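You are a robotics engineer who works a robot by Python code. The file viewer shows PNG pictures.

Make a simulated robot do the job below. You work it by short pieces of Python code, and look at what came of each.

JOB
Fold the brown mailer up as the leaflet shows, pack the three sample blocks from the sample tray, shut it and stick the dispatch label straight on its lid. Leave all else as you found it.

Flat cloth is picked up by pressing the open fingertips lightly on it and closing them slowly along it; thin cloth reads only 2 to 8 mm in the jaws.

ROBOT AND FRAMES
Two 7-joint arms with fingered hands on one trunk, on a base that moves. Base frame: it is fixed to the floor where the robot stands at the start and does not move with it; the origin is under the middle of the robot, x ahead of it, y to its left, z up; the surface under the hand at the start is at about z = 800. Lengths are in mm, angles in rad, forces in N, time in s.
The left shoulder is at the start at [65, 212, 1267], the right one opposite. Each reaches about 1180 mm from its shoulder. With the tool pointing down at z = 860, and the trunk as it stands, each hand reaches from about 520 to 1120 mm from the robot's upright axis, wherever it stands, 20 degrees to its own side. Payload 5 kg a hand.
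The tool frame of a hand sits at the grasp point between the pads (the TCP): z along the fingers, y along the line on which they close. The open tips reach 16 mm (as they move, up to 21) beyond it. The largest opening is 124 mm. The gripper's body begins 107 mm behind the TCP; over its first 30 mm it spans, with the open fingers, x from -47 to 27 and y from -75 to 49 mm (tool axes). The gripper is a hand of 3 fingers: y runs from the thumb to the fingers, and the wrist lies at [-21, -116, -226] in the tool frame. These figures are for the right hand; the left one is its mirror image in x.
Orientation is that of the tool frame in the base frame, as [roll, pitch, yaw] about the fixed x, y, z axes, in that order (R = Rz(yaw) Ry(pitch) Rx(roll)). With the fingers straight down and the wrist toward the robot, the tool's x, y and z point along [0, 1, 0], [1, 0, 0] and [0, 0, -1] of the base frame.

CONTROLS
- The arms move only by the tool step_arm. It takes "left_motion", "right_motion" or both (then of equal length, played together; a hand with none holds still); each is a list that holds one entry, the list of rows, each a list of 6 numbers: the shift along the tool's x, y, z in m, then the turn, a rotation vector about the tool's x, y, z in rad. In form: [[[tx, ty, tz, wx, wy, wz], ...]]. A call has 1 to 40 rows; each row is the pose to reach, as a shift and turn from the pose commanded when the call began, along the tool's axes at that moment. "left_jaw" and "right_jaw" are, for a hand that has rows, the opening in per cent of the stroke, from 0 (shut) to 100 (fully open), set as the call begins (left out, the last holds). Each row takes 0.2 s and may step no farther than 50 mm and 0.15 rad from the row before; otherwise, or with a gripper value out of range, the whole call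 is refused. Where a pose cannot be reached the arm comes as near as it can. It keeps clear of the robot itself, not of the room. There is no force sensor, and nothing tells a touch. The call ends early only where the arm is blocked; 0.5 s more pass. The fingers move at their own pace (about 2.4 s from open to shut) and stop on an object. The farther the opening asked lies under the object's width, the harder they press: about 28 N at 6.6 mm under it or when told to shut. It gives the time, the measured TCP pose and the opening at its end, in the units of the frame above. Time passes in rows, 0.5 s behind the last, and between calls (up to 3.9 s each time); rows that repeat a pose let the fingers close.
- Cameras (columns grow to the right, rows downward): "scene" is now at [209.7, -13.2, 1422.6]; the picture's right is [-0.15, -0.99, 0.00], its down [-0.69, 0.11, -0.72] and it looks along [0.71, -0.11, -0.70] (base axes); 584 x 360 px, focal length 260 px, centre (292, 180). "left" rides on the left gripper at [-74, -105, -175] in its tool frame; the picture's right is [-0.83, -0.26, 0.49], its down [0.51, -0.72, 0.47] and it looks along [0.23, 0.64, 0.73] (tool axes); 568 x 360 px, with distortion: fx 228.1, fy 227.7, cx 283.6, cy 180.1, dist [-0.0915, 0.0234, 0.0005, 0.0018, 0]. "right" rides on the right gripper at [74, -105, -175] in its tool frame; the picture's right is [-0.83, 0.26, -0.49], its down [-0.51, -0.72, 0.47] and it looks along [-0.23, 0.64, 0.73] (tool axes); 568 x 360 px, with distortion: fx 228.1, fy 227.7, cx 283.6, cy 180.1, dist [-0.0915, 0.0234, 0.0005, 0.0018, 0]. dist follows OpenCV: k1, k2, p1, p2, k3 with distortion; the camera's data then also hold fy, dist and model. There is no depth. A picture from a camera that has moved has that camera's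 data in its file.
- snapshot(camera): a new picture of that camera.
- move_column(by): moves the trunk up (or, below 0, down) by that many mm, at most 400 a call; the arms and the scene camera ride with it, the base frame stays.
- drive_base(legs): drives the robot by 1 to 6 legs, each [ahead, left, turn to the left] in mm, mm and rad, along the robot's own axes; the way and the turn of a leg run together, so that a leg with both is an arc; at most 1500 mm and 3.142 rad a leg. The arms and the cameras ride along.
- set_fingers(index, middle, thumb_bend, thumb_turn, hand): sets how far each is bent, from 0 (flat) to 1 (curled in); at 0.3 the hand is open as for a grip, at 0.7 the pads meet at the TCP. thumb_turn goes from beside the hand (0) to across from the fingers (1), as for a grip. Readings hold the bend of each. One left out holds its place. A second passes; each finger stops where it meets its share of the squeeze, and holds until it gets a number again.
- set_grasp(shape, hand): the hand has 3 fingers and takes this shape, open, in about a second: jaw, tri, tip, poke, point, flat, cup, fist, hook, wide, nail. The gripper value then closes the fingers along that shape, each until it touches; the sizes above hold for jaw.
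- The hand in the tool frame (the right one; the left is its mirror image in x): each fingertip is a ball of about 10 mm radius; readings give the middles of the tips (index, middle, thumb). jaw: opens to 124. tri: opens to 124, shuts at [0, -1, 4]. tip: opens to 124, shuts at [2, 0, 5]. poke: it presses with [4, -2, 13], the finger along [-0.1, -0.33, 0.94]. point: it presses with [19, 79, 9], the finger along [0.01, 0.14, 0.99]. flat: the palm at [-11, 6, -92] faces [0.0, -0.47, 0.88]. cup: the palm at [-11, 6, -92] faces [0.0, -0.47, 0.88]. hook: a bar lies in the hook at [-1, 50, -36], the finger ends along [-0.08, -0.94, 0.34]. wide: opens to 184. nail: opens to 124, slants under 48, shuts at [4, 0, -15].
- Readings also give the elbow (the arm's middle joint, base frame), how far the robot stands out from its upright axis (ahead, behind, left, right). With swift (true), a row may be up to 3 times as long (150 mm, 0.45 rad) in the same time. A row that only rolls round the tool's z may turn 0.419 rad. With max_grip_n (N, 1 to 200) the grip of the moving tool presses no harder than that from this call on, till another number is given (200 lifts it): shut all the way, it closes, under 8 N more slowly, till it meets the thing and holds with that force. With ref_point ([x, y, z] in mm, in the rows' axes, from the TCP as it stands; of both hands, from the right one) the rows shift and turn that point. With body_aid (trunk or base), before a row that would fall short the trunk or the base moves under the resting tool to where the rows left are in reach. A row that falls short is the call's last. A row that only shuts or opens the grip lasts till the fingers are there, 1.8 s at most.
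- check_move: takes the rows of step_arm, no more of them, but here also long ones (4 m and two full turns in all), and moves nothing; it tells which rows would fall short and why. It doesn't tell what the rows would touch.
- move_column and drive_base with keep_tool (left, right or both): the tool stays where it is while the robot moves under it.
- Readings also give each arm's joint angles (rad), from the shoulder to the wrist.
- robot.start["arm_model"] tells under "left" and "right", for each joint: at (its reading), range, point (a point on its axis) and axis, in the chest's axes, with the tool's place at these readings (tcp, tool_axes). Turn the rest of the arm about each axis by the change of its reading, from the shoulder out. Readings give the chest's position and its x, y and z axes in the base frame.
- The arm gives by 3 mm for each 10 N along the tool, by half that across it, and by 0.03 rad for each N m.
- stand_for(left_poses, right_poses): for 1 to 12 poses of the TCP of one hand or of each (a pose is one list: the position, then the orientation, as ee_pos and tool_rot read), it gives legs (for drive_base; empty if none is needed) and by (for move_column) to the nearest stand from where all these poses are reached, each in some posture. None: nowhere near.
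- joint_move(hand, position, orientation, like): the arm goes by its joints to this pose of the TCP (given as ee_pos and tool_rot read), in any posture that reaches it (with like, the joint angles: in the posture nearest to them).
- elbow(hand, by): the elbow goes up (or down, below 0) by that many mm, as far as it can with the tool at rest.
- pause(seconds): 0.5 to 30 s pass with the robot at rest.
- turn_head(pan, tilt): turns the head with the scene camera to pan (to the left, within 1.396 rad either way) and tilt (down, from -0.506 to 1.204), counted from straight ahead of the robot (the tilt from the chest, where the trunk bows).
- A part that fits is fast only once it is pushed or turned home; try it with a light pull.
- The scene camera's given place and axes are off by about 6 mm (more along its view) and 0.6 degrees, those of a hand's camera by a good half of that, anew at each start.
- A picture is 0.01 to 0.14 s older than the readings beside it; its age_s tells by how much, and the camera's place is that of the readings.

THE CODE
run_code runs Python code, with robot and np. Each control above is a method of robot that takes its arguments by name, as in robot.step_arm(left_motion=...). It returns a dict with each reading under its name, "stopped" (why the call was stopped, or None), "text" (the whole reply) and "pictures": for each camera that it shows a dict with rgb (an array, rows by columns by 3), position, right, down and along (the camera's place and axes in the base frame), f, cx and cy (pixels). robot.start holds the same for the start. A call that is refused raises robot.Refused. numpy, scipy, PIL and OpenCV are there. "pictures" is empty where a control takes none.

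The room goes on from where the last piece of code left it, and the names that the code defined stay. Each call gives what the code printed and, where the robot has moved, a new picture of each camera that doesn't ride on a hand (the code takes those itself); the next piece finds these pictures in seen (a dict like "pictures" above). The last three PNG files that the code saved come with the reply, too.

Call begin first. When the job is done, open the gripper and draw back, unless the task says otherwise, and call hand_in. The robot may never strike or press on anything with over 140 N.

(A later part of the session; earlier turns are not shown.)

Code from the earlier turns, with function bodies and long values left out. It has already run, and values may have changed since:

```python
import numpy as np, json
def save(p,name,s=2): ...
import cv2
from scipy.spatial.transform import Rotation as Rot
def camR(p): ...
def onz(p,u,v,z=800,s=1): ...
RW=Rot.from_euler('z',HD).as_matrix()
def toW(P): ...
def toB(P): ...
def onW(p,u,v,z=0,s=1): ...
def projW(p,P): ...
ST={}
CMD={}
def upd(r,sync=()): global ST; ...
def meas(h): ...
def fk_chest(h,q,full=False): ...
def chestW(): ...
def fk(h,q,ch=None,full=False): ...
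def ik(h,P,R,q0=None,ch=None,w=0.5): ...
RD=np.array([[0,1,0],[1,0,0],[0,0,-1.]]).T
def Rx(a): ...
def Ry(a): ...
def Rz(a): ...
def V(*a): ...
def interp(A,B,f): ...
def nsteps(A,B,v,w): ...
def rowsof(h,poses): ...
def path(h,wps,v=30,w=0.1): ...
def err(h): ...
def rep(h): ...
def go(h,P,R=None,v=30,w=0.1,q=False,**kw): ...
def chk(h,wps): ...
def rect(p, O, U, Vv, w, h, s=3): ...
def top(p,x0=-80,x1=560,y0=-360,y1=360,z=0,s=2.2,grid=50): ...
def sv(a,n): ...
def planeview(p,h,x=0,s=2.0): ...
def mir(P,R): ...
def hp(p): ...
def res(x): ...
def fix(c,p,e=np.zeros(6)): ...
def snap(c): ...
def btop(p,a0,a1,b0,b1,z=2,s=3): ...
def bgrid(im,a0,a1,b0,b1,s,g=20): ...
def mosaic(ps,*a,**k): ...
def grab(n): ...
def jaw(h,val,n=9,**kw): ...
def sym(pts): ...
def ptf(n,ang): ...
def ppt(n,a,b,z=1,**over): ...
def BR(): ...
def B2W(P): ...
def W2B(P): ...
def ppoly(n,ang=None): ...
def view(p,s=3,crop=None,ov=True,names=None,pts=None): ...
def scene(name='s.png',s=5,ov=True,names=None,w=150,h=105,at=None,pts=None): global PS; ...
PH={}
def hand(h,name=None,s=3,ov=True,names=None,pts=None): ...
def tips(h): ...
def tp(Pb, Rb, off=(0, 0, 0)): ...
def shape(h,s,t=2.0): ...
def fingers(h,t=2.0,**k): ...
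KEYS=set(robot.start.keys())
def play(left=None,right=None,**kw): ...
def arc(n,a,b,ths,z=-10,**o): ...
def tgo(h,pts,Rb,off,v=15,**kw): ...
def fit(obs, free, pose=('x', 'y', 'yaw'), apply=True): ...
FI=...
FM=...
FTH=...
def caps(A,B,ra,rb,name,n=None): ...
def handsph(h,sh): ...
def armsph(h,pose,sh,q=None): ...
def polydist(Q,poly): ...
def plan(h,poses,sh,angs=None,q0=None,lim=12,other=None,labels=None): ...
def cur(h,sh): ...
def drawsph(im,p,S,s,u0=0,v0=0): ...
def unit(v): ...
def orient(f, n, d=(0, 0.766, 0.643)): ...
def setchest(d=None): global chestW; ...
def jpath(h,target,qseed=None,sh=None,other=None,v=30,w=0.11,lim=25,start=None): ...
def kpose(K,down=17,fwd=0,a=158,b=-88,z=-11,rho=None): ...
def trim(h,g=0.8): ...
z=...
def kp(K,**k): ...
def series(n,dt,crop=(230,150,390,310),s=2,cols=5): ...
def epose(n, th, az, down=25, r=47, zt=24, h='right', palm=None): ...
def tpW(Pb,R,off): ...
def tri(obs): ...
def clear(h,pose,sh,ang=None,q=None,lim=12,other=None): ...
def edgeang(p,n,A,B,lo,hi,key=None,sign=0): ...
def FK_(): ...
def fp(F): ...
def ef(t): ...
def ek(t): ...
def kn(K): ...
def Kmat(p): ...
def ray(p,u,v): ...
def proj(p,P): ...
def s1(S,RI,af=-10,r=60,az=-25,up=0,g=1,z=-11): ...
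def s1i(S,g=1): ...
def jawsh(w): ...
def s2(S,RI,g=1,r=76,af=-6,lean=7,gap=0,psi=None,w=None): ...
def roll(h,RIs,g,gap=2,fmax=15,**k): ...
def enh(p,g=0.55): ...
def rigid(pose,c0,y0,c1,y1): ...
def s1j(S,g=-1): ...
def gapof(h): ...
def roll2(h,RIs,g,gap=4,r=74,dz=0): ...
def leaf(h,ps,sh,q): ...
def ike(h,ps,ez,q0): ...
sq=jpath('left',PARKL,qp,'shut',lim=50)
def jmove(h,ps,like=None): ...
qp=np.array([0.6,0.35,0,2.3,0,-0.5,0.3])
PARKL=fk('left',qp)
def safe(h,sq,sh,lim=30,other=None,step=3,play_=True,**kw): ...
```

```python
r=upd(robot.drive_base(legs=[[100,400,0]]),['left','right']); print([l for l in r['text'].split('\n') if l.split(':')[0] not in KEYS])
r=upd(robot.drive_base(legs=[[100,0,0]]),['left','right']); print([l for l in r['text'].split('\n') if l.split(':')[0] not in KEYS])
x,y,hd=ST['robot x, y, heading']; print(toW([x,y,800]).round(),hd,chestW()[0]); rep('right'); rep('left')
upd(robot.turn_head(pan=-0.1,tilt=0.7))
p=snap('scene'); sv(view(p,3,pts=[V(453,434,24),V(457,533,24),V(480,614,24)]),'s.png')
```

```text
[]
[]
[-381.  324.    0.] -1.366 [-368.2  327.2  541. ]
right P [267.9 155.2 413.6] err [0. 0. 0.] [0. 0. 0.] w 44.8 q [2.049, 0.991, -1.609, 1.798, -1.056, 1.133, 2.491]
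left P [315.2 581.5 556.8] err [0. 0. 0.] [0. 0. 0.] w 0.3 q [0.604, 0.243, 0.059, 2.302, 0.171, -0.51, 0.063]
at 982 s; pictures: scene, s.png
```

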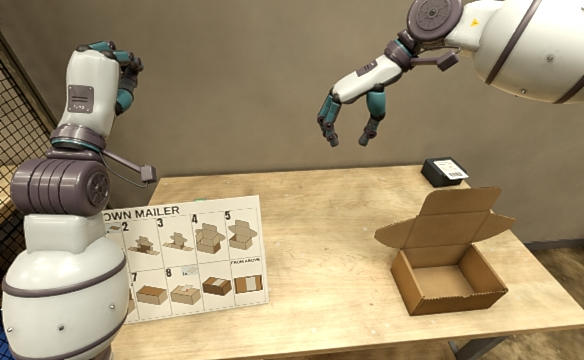

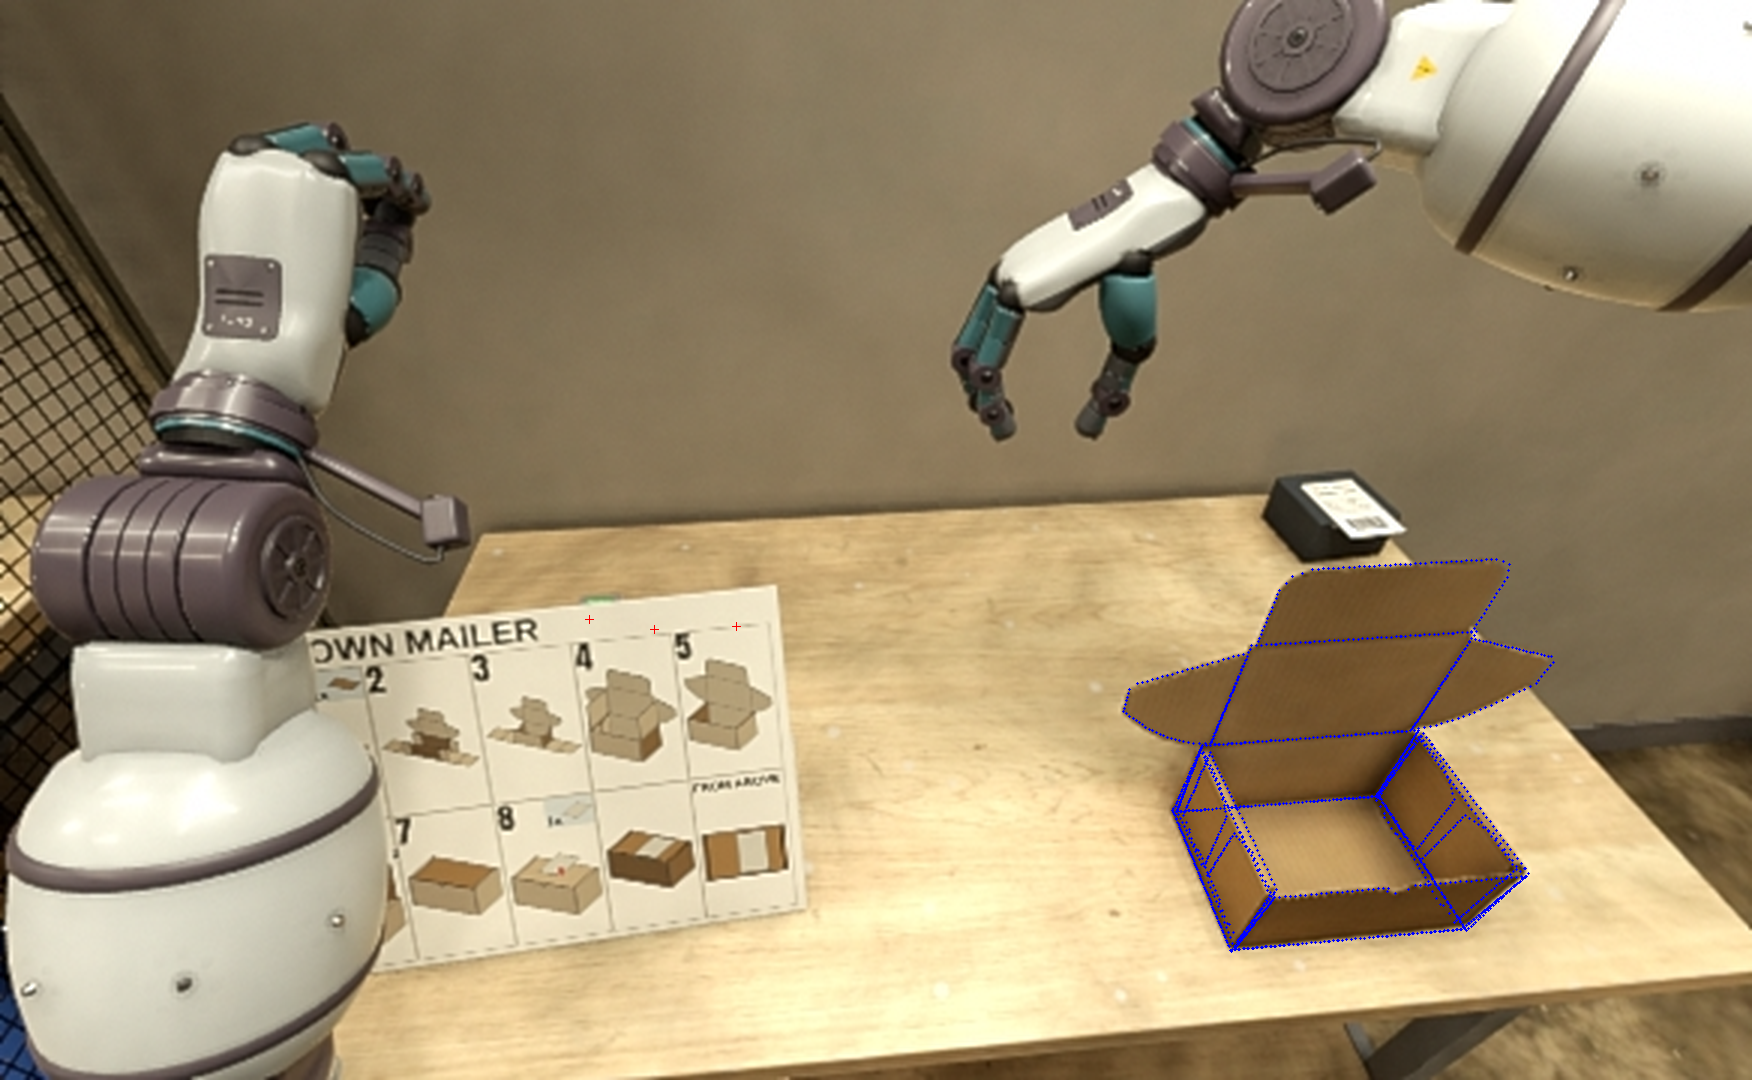

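```python
RY=Rz(90)@RD
def tipsW(h):
    P,R=meas(h); return (P+np.array(ST[h+'_fingertips'])@R.T).round(1)
jaw('right',52,n=4); print(ST['right_grip_width'],ST['right_fingertips'])
sq=path('right',[(V(400,260,330),Rz(88)@RD),(V(440,380,150),RY)],v=22)
safe('right',sq,jawsh(65),lim=40,other=cur('left','shut'))
print(leaf('right',meas('right'),jawsh(65),np.array(ST['right_joint angles'])))
def blockpts(c,ang,z=24):
    R=Rz(ang); return [V(c[0],c[1],z)+R@V(37.5*i,25.5*j,0) for i in (-1,1) for j in (-1,1)]+[V(c[0],c[1],z)]
BP=blockpts((453,434),0)+blockpts((457,533),81)+blockpts((480,614),0)
hand('right',ov=False,pts=BP); sv(top(PH['right'],380,550,360,680,z=24,s=4.5,grid=20),'t.png')
```

```text
63.1 [[9.0, 41.7, 6.2], [-15.2, 42.5, 5.2], [-0.2, -43.0, 2.2]]
right P [440.4 381.6 149.1] err [ 0.4  1.6 -0.9] [ 0.2  0.1 -0.1] w 63.1 q [1.696, 0.328, -1.642, 1.035, -1.077, 0.997, 2.089]
elbow [117.   3. 458.]
(124, 'cam')
at 988 s; pictures: scene, right.png, t.png
```

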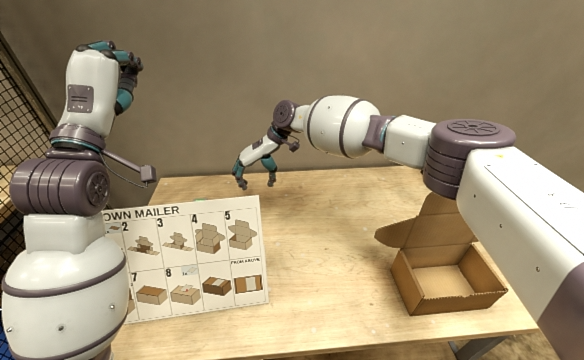

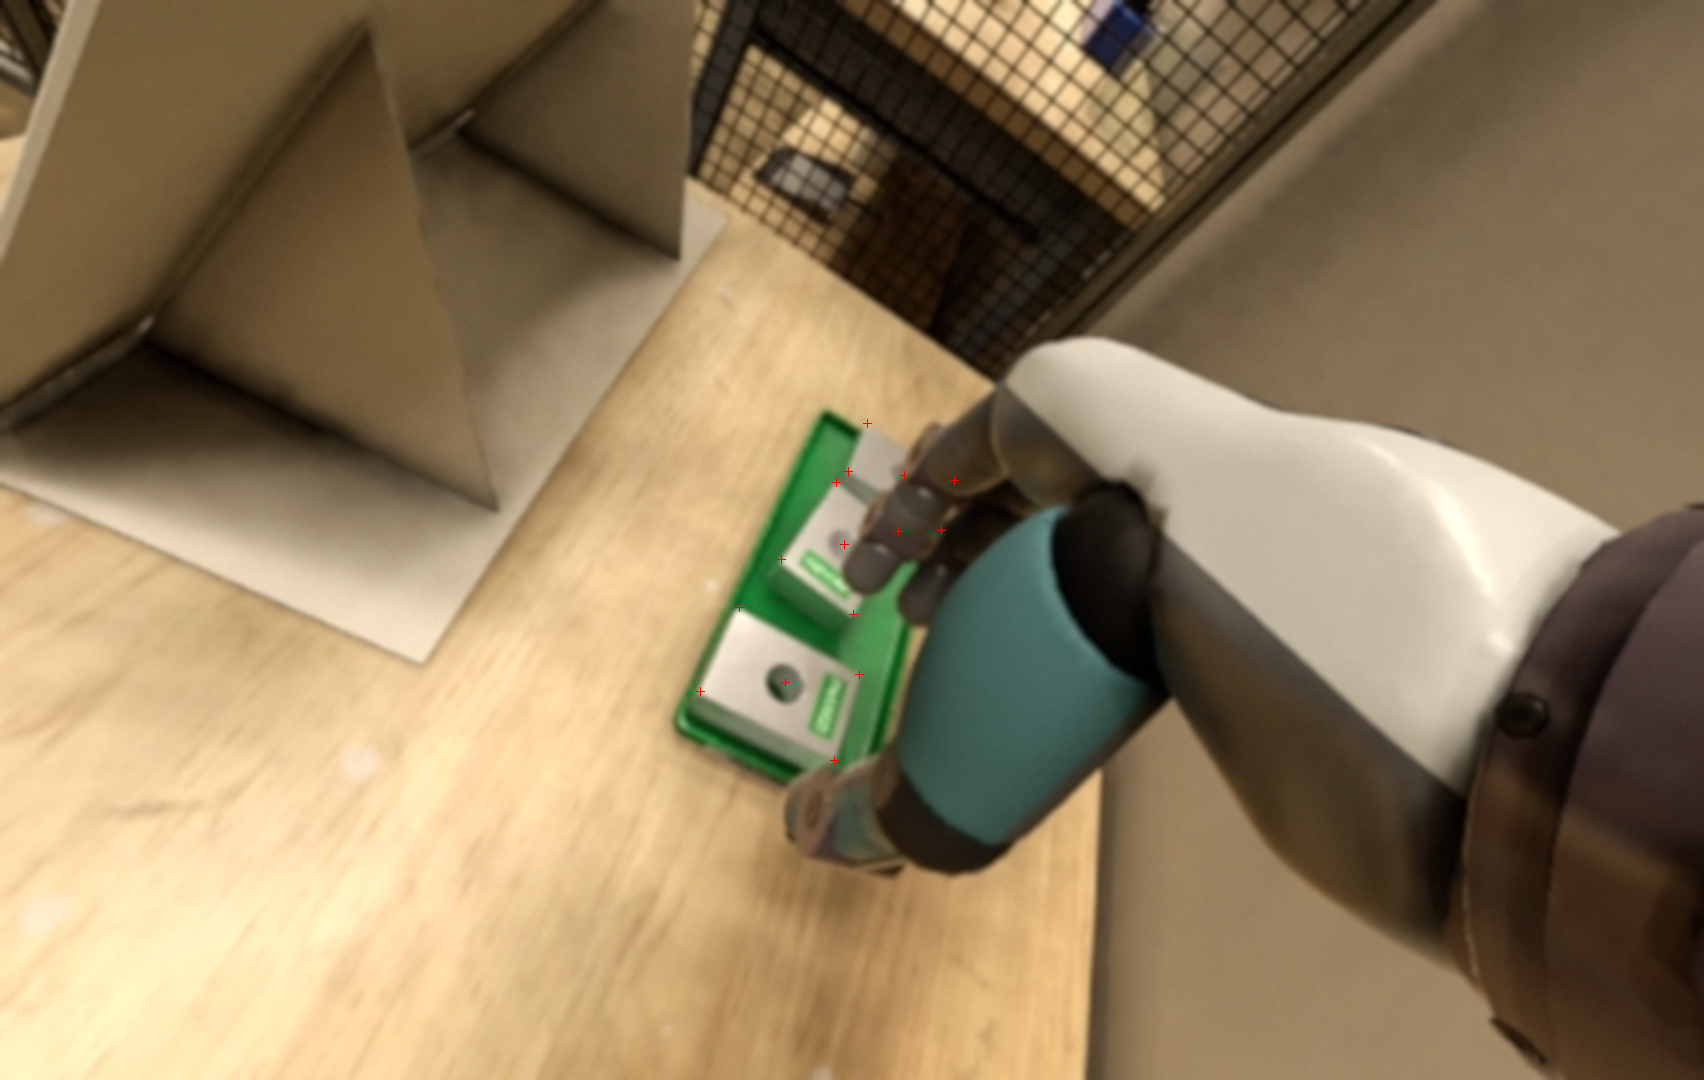

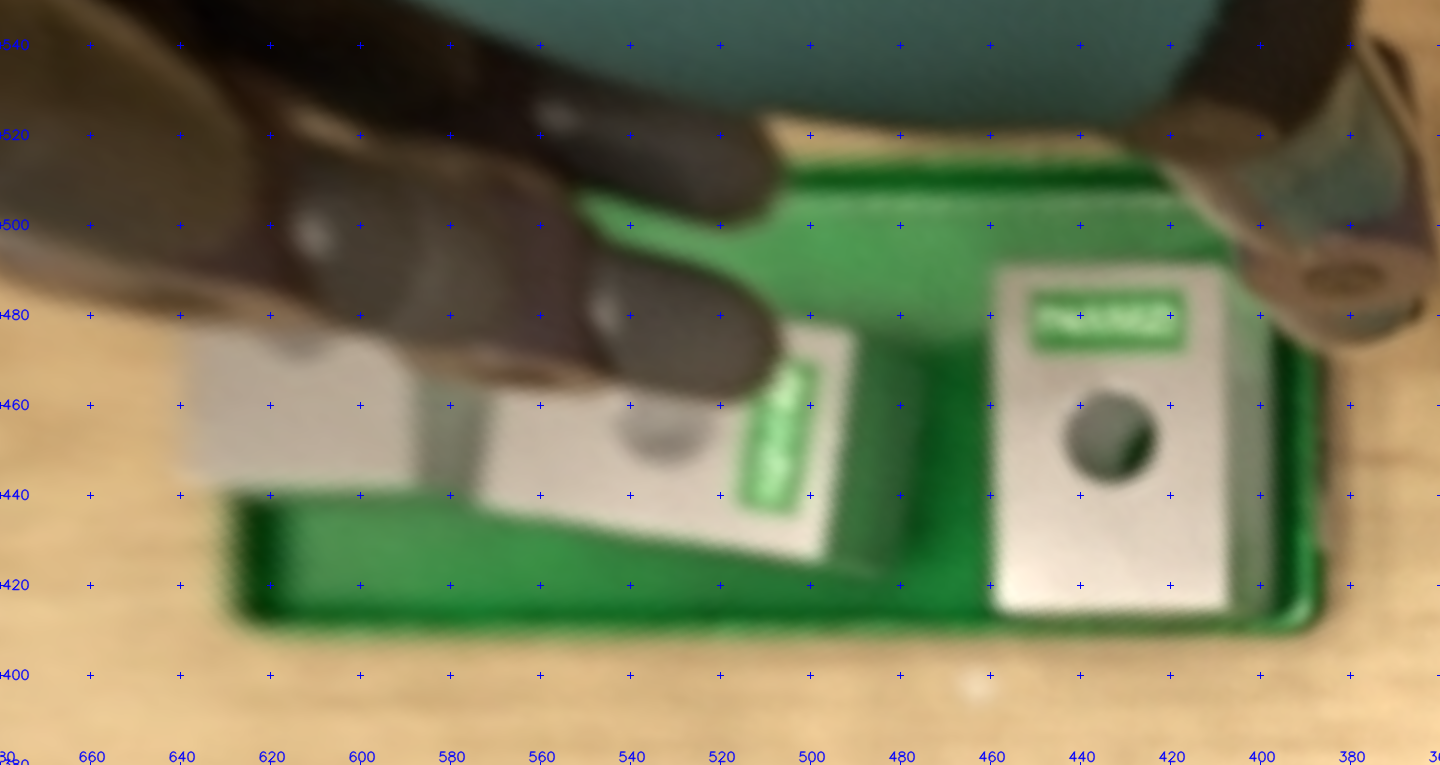

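```python
jaw('right',48,n=3); T=np.array(ST['right_fingertips']); print(T)
Rg=Rx(-4)@RY; print((T@Rg.T).round(1))
def thp(P,R): return V(*P)-R@np.array(ST['right_fingertips'])[2],R
ps=thp((451,394.5,60),Rg)
safe('right',path('right',[ps],v=15),jawsh(60),lim=25); trim('right'); print(tipsW('right'))
go('right',*thp((451,394.5,32),Rg),v=6); trim('right'); print(tipsW('right'))
print(leaf('right',meas('right'),jawsh(65),np.array(ST['right_joint angles'])))
hand('right',ov=False,pts=BP)
```

```text
[[  9.6  39.4   4.8]
 [-14.9  39.1   3.5]
 [  0.1 -40.3   2.8]]
[[ -9.6  39.   -7.5]
 [ 14.9  38.8  -6.2]
 [ -0.1 -40.4   0. ]]
right P [454.  438.5  59.3] err [ 2.9  3.6 -0.7] [0.2 0.5 0. ] w 60.3 q [1.607, 0.117, -1.674, 0.75, -1.105, 0.993, 2.011]
elbow [119. 103. 412.]
[[438.7 472.1  52.6]
 [463.2 471.9  54. ]
 [447.3 392.4  60.4]]
right P [450.8 430.1  33.9] err [-1.3 -5.2  2. ] [ 0.5 -0.3  0.1] w 59.4 q [1.574, 0.115, -1.67, 0.73, -1.108, 0.969, 1.974]
[[441.9 475.2  28.4]
 [466.7 472.9  29.7]
 [450.6 395.4  35.5]]
(59, 'fore')
at 994 s; pictures: scene, right.png
```

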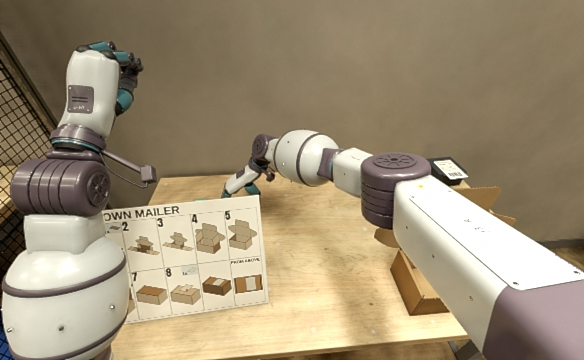

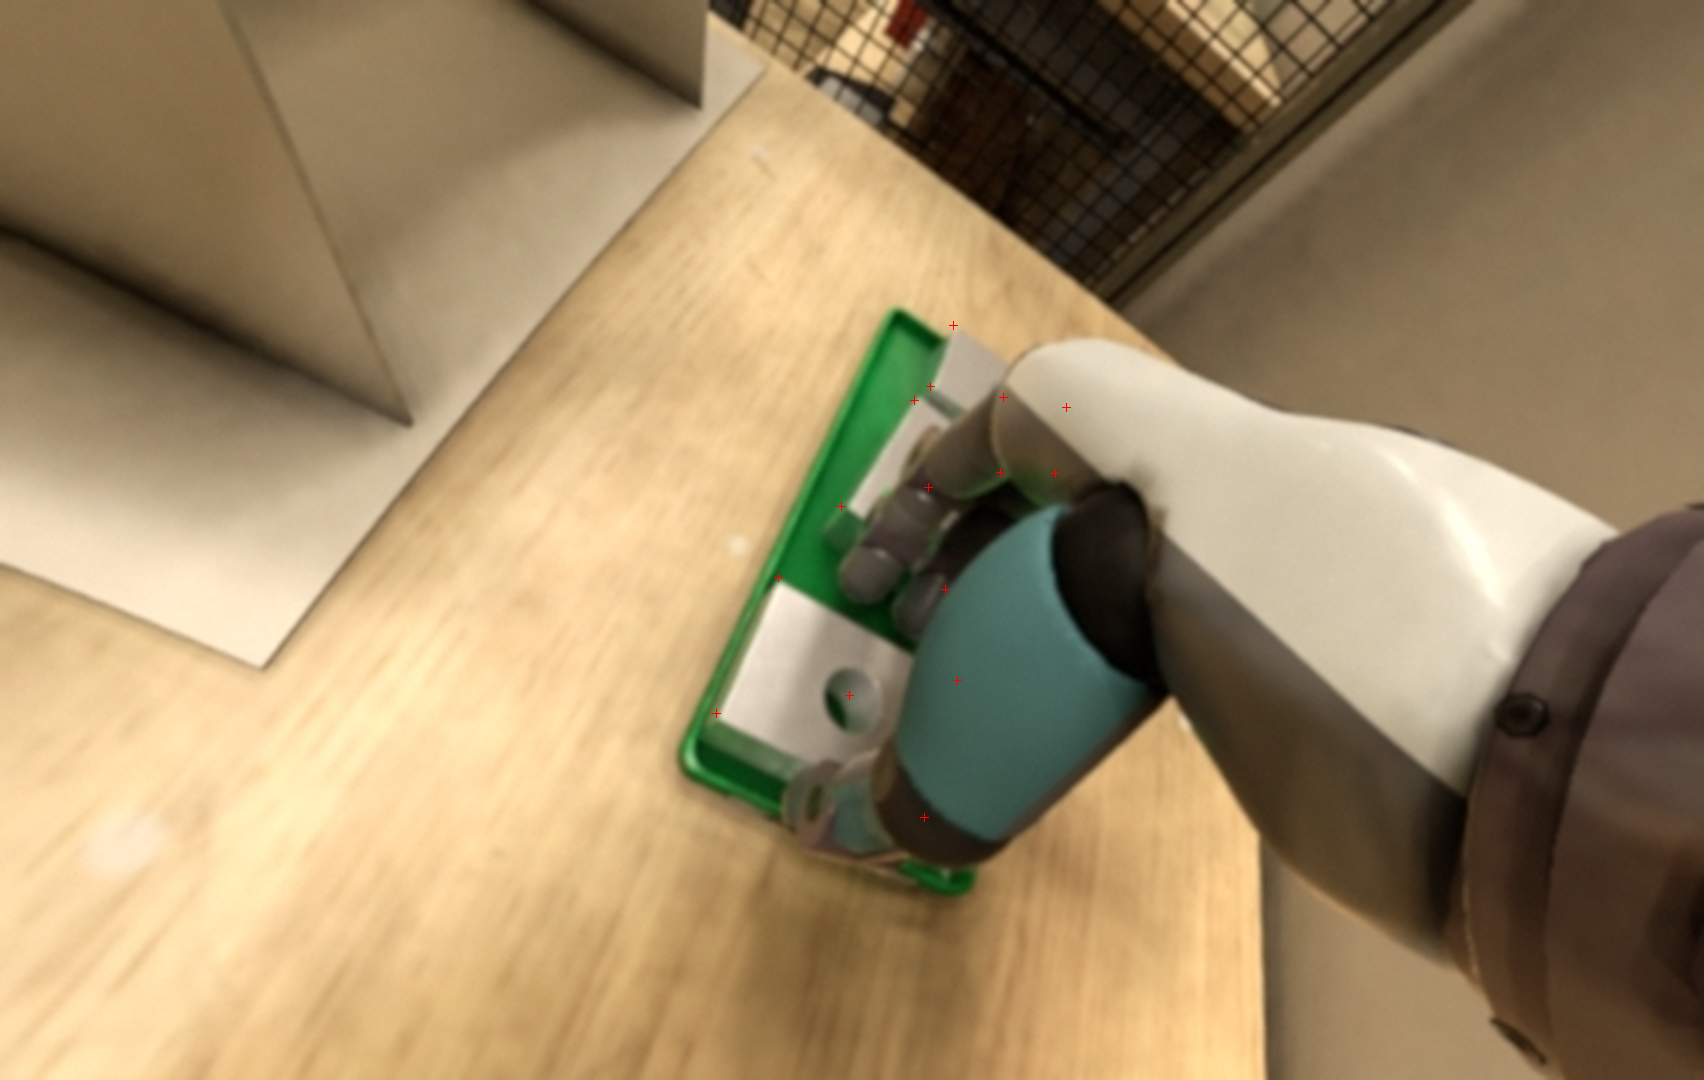

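```python
def rel(h,d,v=4,show=True,**kw):
    go(h,CMD[h][0]+V(*d),CMD[h][1],v=v,q=True,**kw)
    if show: print(h,tipsW(h).tolist(),'err',err(h)[0])
rel('right',(0,0,-6),3); rel('right',(0,0,-6),3)
z=tipsW('right')[2,2]
if z>22.5: rel('right',(0,0,21.5-z),2)
rel('right',(0,5,-1),2)
hand('right',ov=False,pts=BP)
```

```text
right [[442.6, 475.4, 26.7], [468.8, 476.6, 27.1], [451.0, 395.5, 32.6]] err [0.  1.  7.5]
right BIG ERR (array([ 0.6,  1.7, 12.3]), array([ 1.9, -0.8, -0.5])) time_s: 995.6
left_ee_pos: [1639.4, 136.5, 1357.3]
left_tool_rot: [1.682, -0.074, 0.163]
left_grip_width: 0.3
left_shape: jaw
left_bend: [0.71, 0.72, 0.73, 1.0]
left_fingertips: [[-9.2, 5.7, 4.8], [14.9, 1.7, 2.6], [1.3, -2.6, 1.2]]
left_joint angles: [0.604, 0.243, 0.059, 2.302, 0.171, -0.51, 0.063]
left_elbow: [1623.2, 626.5, 906.0]
right_ee_pos: [1526.7, -28.0, 832.2]
right_tool_rot: [-3.105, 0.014, 1.758]
right_grip_width: 60.2
right_shape: jaw
right_bend: [0.51, 0.51, 0.51, 1.0]
right_fingertips: [[9.6, 39.4, 4.8], [-14.9, 39.1, 4.1], [-0.8, -40.9, 3.7]]
right_joint angles: [1.559, 0.103, -1.653, 0.703, -1.098, 0.956, 1.95]
right_elbow: [1137.0, 242.2, 1193.3]
right joints allow a turn about the tool's z of: [0.524, -0.175]
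trunk travel left (down, up): [-520.0, 44.0]
robot x, y, heading: [1253.7, 767.6, -1.366]
stands out: [919.0, 260.0, 399.0, 310.0]
chest position: [1257.6, 755.2, 1340.6]
chest axes: [[0.1989, -0.9395, -0.2788], [0.9784, 0.2069, 0.001], [0.0568, -0.2729, 0.9604]]
head pan, tilt: [-0.101, 0.7]
Traceback (most recent call last):
  File "code123", line 4, in <module>
    rel('right',(0,0,-6),3); rel('right',(0,0,-6),3)
                             ~~~^^^^^^^^^^^^^^^^^^^^
  File "code123", line 2, in rel
    go(h,CMD[h][0]+V(*d),CMD[h][1],v=v,q=True,**kw)
    ~~^^^^^^^^^^^^^^^^^^^^^^^^^^^^^^^^^^^^^^^^^^^^^
  File "code7", line 67, in go
    ok=play(**{h:path(h,[(P,R)],v,w)},**kw)
  File "code19", line 19, in play
    print(h,'BIG ERR',e,r['text']); raise RuntimeError('big error')
                                    ^^^^^^^^^^^^^^^^^^^^^^^^^^^^^^^
RuntimeError: big error
at 996 s; pictures: scene
```

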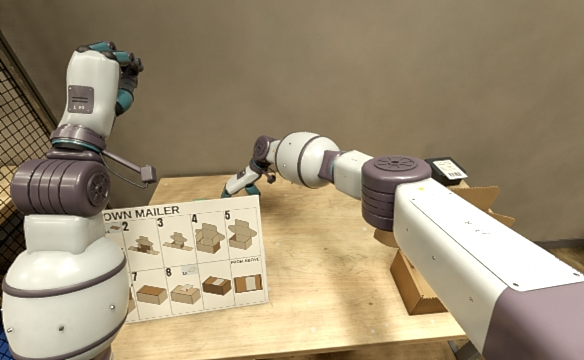

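```python
print(tipsW('right'))
PH['right']=snap('right'); sv(view(PH['right'],6,(200,120,420,330),ov=False,pts=BP),'a.png')
rel('right',(0,0,8),4); rel('right',(0,0,8),4); rel('right',(0,0,20),6)
PH['right']=snap('right'); sv(view(PH['right'],6,(200,120,420,330),ov=False,pts=BP),'b.png')
upd(robot.turn_head(pan=-0.1,tilt=0.7)); sv(view(snap('scene'),8,(190,120,370,240),ov=False),'c.png')
```

```text
[[443.5 476.3  25.8]
 [468.  475.8  26.9]
 [453.1 396.   30. ]]
right [[443.7, 476.5, 25.1], [468.1, 476.4, 25.1], [452.9, 396.9, 29.3]] err [1. 2. 4.]
right [[442.6, 476.2, 26.4], [468.5, 476.9, 27.2], [451.7, 396.9, 34.4]] err [ 0.   2.  -1.7]
right [[440.8, 476.7, 46.2], [466.7, 477.4, 47.0], [450.0, 397.3, 54.4]] err [-1.7  2.5 -1.8]
at 1001 s; pictures: scene, a.png, b.png, c.png
```

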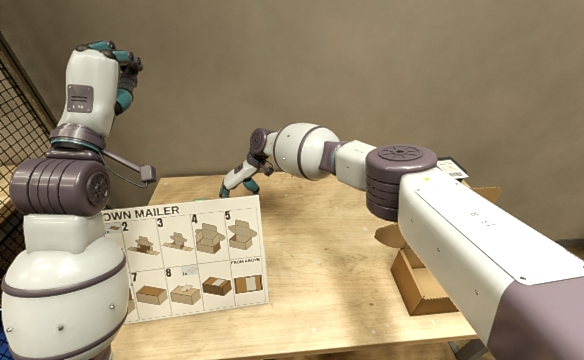

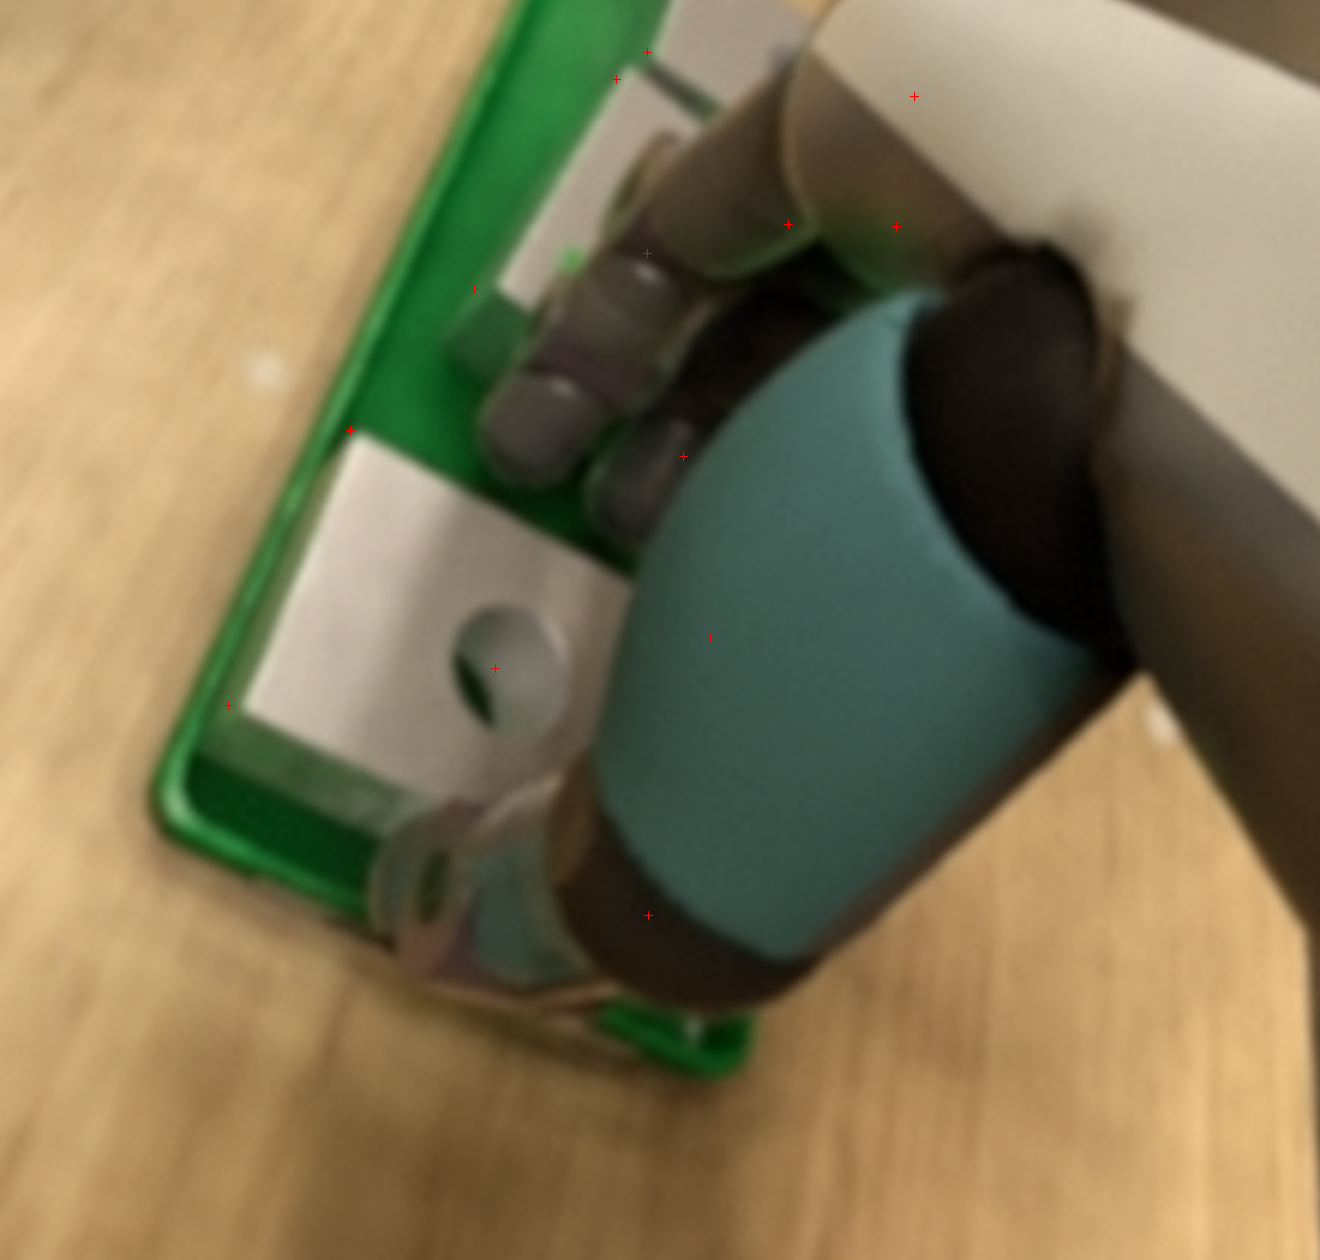

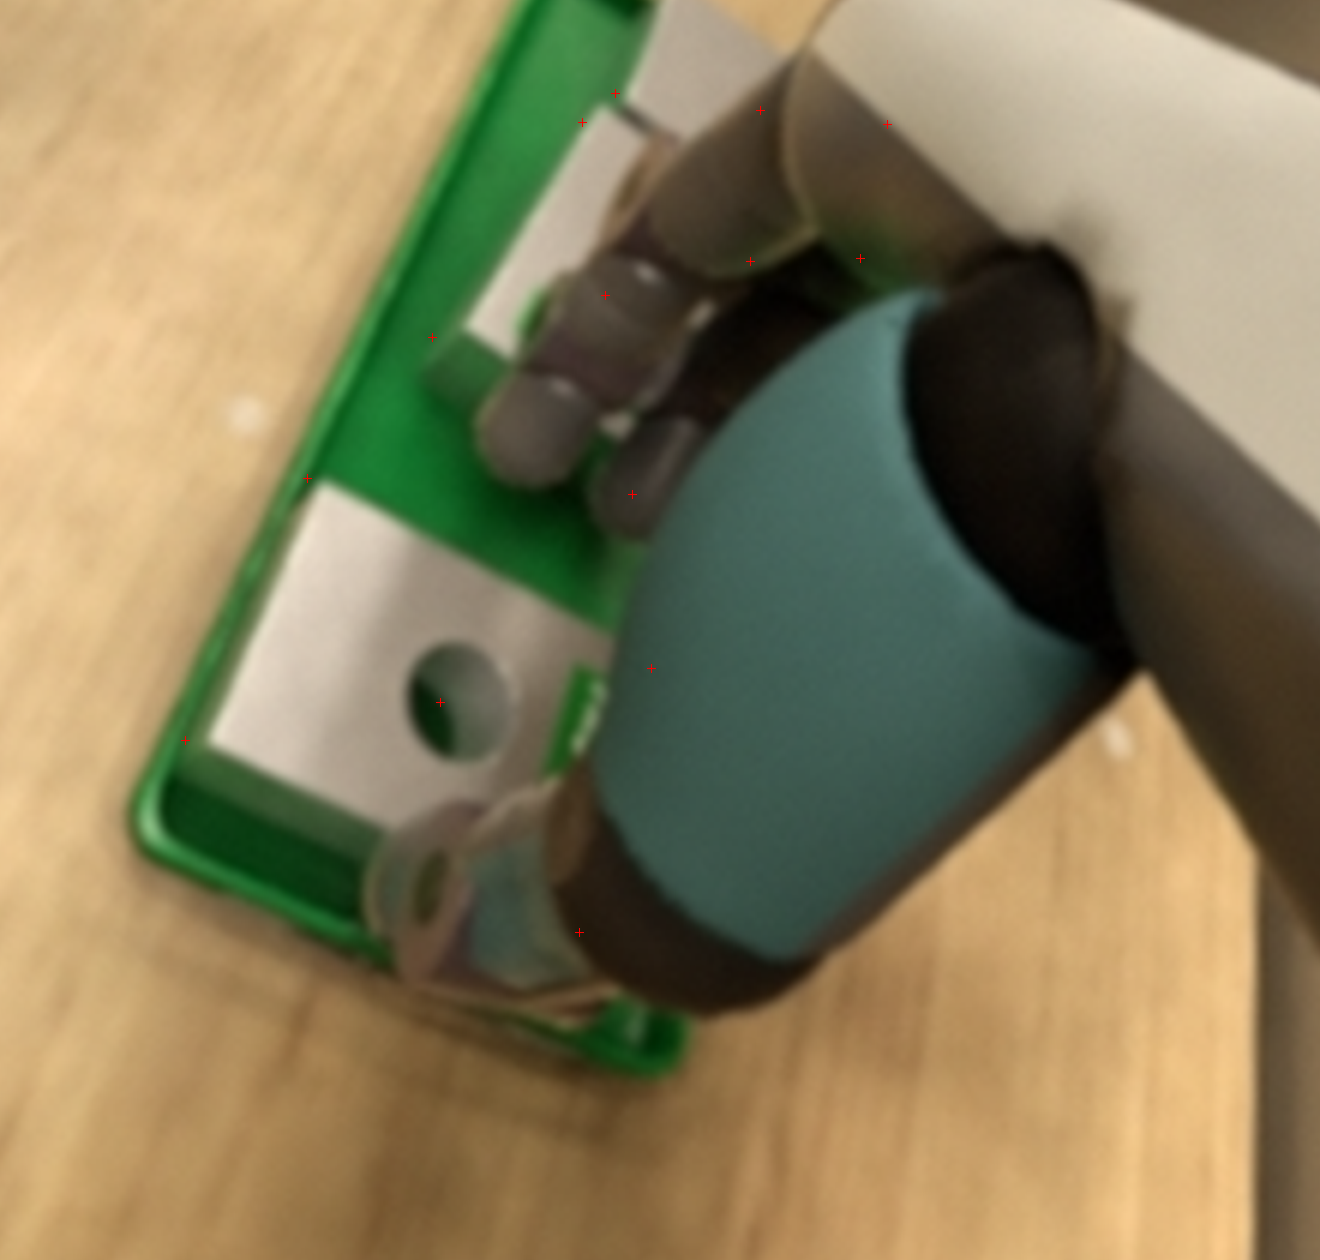

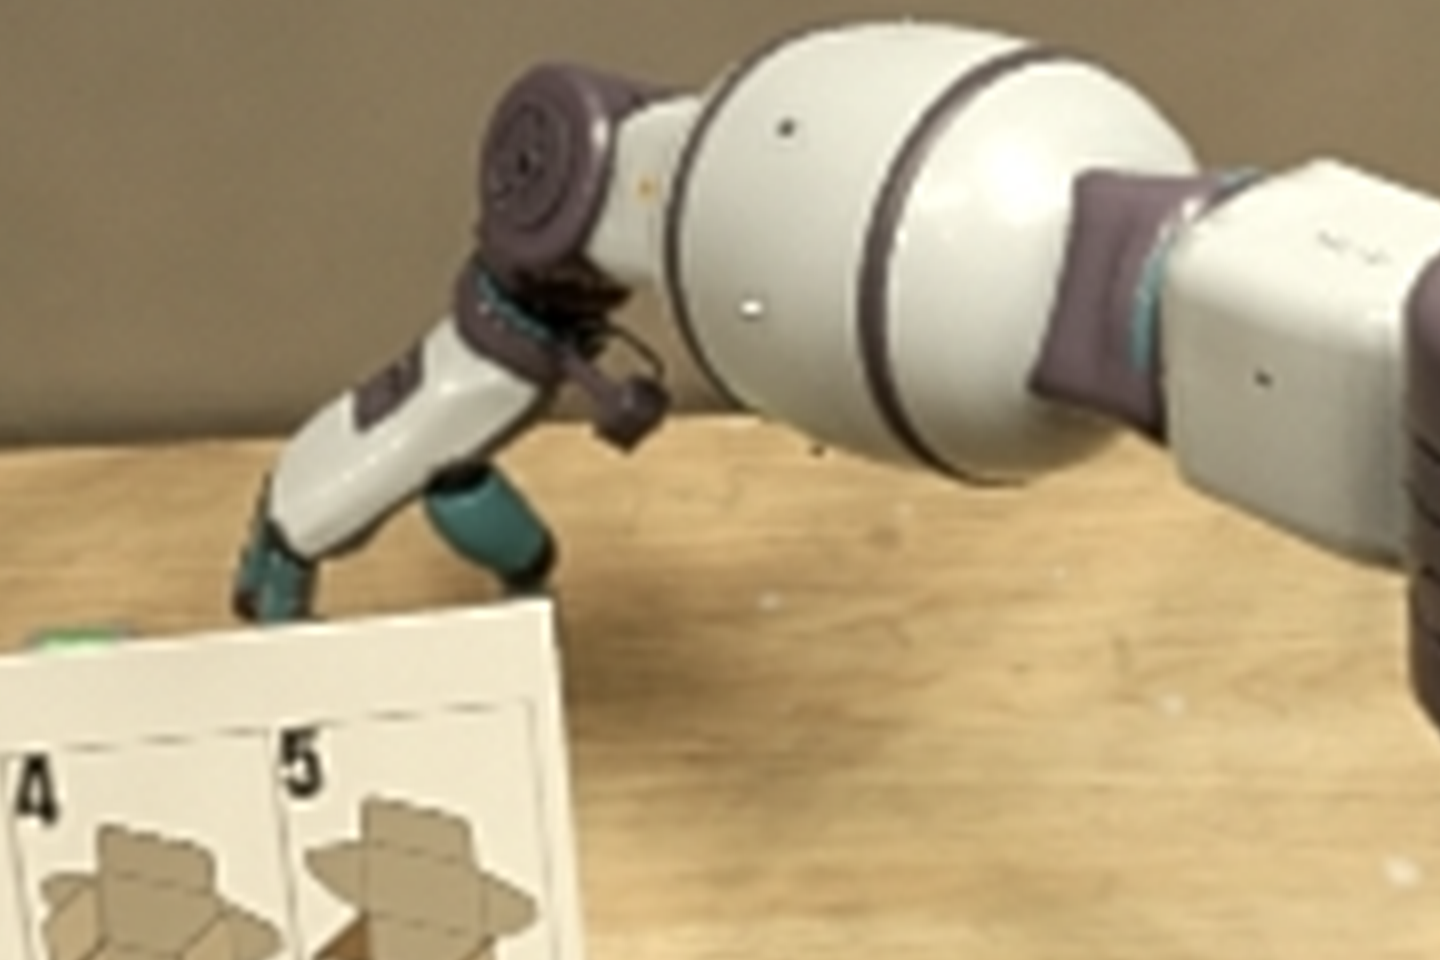

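```python
rel('right',(0,0,70),15)
safe('right',path('right',[(V(380,250,300),RY),(V(150,300,420),RY)],v=22),jawsh(60),lim=30,other=cur('left','shut'))
for k in ('open','shut'): print(k,FI[k],FM[k],FTH[k])
print(jawsh(60))
upd(robot.turn_head(pan=-0.05,tilt=0.2))
def prof(name,h='right',x=9):
    p=snap('scene'); P,R=meas(h); s=6
    im=rect(p,P+R@V(x,100,-130),-R[:,1],R[:,2],200,160,s).copy()
    for y in range(-100,101,10):
        for z in range(-130,31,10): cv2.drawMarker(im,(int((100-y)*s),int((z+130)*s)),(255,0,0) if (y%50==0 and z%50==0) else (0,0,255),cv2.MARKER_CROSS,5,1)
        cv2.putText(im,str(y),(int((100-y)*s)-10,12),0,0.4,(0,0,255),1)
    for z in range(-130,31,10): cv2.putText(im,str(z),(2,int((z+130)*s)),0,0.4,(0,0,255),1)
    for t in ST[h+'_fingertips']: cv2.circle(im,(int((100-t[1])*s),int((t[2]+130)*s)),10*s,(0,255,0),1)
    sv(im,name)
prof('p1.png',x=3)
```

```text
right [[442.5, 478.2, 116.0], [468.4, 478.9, 116.8], [451.7, 398.8, 124.2]] err [-0.  4. -2.]
right P [148.6 305.5 418. ] err [-1.4  5.5 -2. ] [-0.6  0.1 -0.1] w 60.9 q [2.122, 0.845, -1.628, 2.073, -1.124, 1.011, 2.754]
elbow [  -5. -216.  621.]
open [(11, 53, -43), (10, 64, -12), (9, 71, 4)] [(-16, 79, -50), (-16, 80, -15), (-16, 72, 5)] [(3, -48, -60), (1, -66, -22), (0, -72, 2)]
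shut [(10, 24, -42), (9, 15, -11), (8, 10, 5)] [(-16, 45, -37), (-16, 22, -8), (-16, 10, 5)] [(3, -32, -58), (1, -22, -18), (0, -11, 4)]
([(np.float64(10.483870967741936), np.float64(38.03225806451613), np.float64(-42.483870967741936)), (np.float64(9.483870967741936), np.float64(38.70967741935484), np.float64(-11.483870967741936)), (np.float64(8.483870967741936), np.float64(39.51612903225807), np.float64(4.516129032258064))], [(np.float64(-16.0), np.float64(61.45161290322581), np.float64(-43.29032258064517)), (np.float64(-16.0), np.float64(50.064516129032256), np.float64(-11.387096774193548)), (np.float64(-16.0), np.float64(40.00000000000001), np.float64(5.0))], [(np.float64(3.0), np.float64(-39.74193548387097), np.float64(-58.96774193548387)), (np.float64(1.0), np.float64(-43.29032258064517), np.float64(-19.93548387096774)), (np.float64(0.0), np.float64(-40.51612903225807), np.float64(3.032258064516129))])
at 1009 s; pictures: scene, p1.png
```

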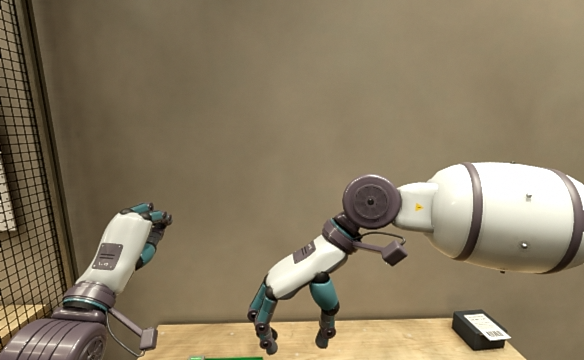

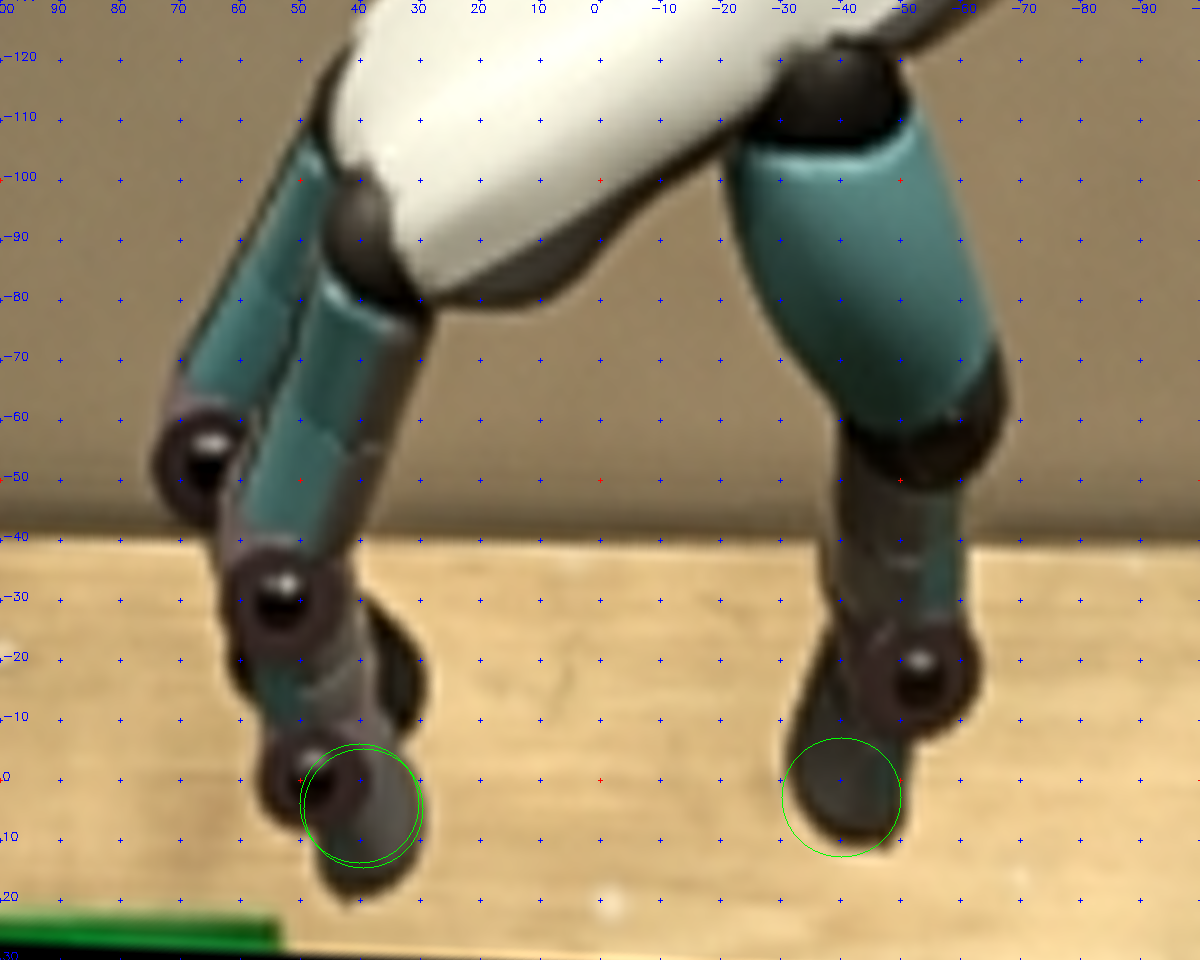

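```python
_jawsh=jawsh
def jawsh(w):
    I,M,T=[[np.array(p,float) for p in F] for F in _jawsh(w)]; k=np.sin(np.pi*np.clip(w/124,0,1)*0.8+0.3)
    I[0]+=V(0,13*k,3);I[1]+=V(0,9*k,1);M[0]+=V(0,3*k,0);M[1]+=V(0,2*k,0);T[0]+=V(0,-13*k,0);T[1]+=V(0,-10*k,2)
    return tuple([tuple(p) for p in F] for F in (I,M,T))
jaw('right',45,n=3); print(ST['right_fingertips'])
safe('right',path('right',[(V(380,260,300),RY),(V(440,400,130),RY)],v=22),jawsh(60),lim=30,other=cur('left','shut'))
upd(robot.turn_head(pan=-0.1,tilt=0.7))
hand('right',ov=False,pts=BP); sv(top(PH['right'],380,550,360,680,z=24,s=4.5,grid=20),'t.png')
```

```text
[[9.6, 36.5, 4.7], [-15.6, 38.2, 5.8], [-0.3, -39.7, 4.5]]
right P [439.7 403.  126.1] err [-0.3  3.  -3.9] [-0.6  0.2 -0.1] w 55.6 q [1.674, 0.279, -1.658, 0.991, -1.086, 0.977, 2.089]
elbow [119.  22. 445.]
at 1017 s; pictures: scene, right.png, t.png
```

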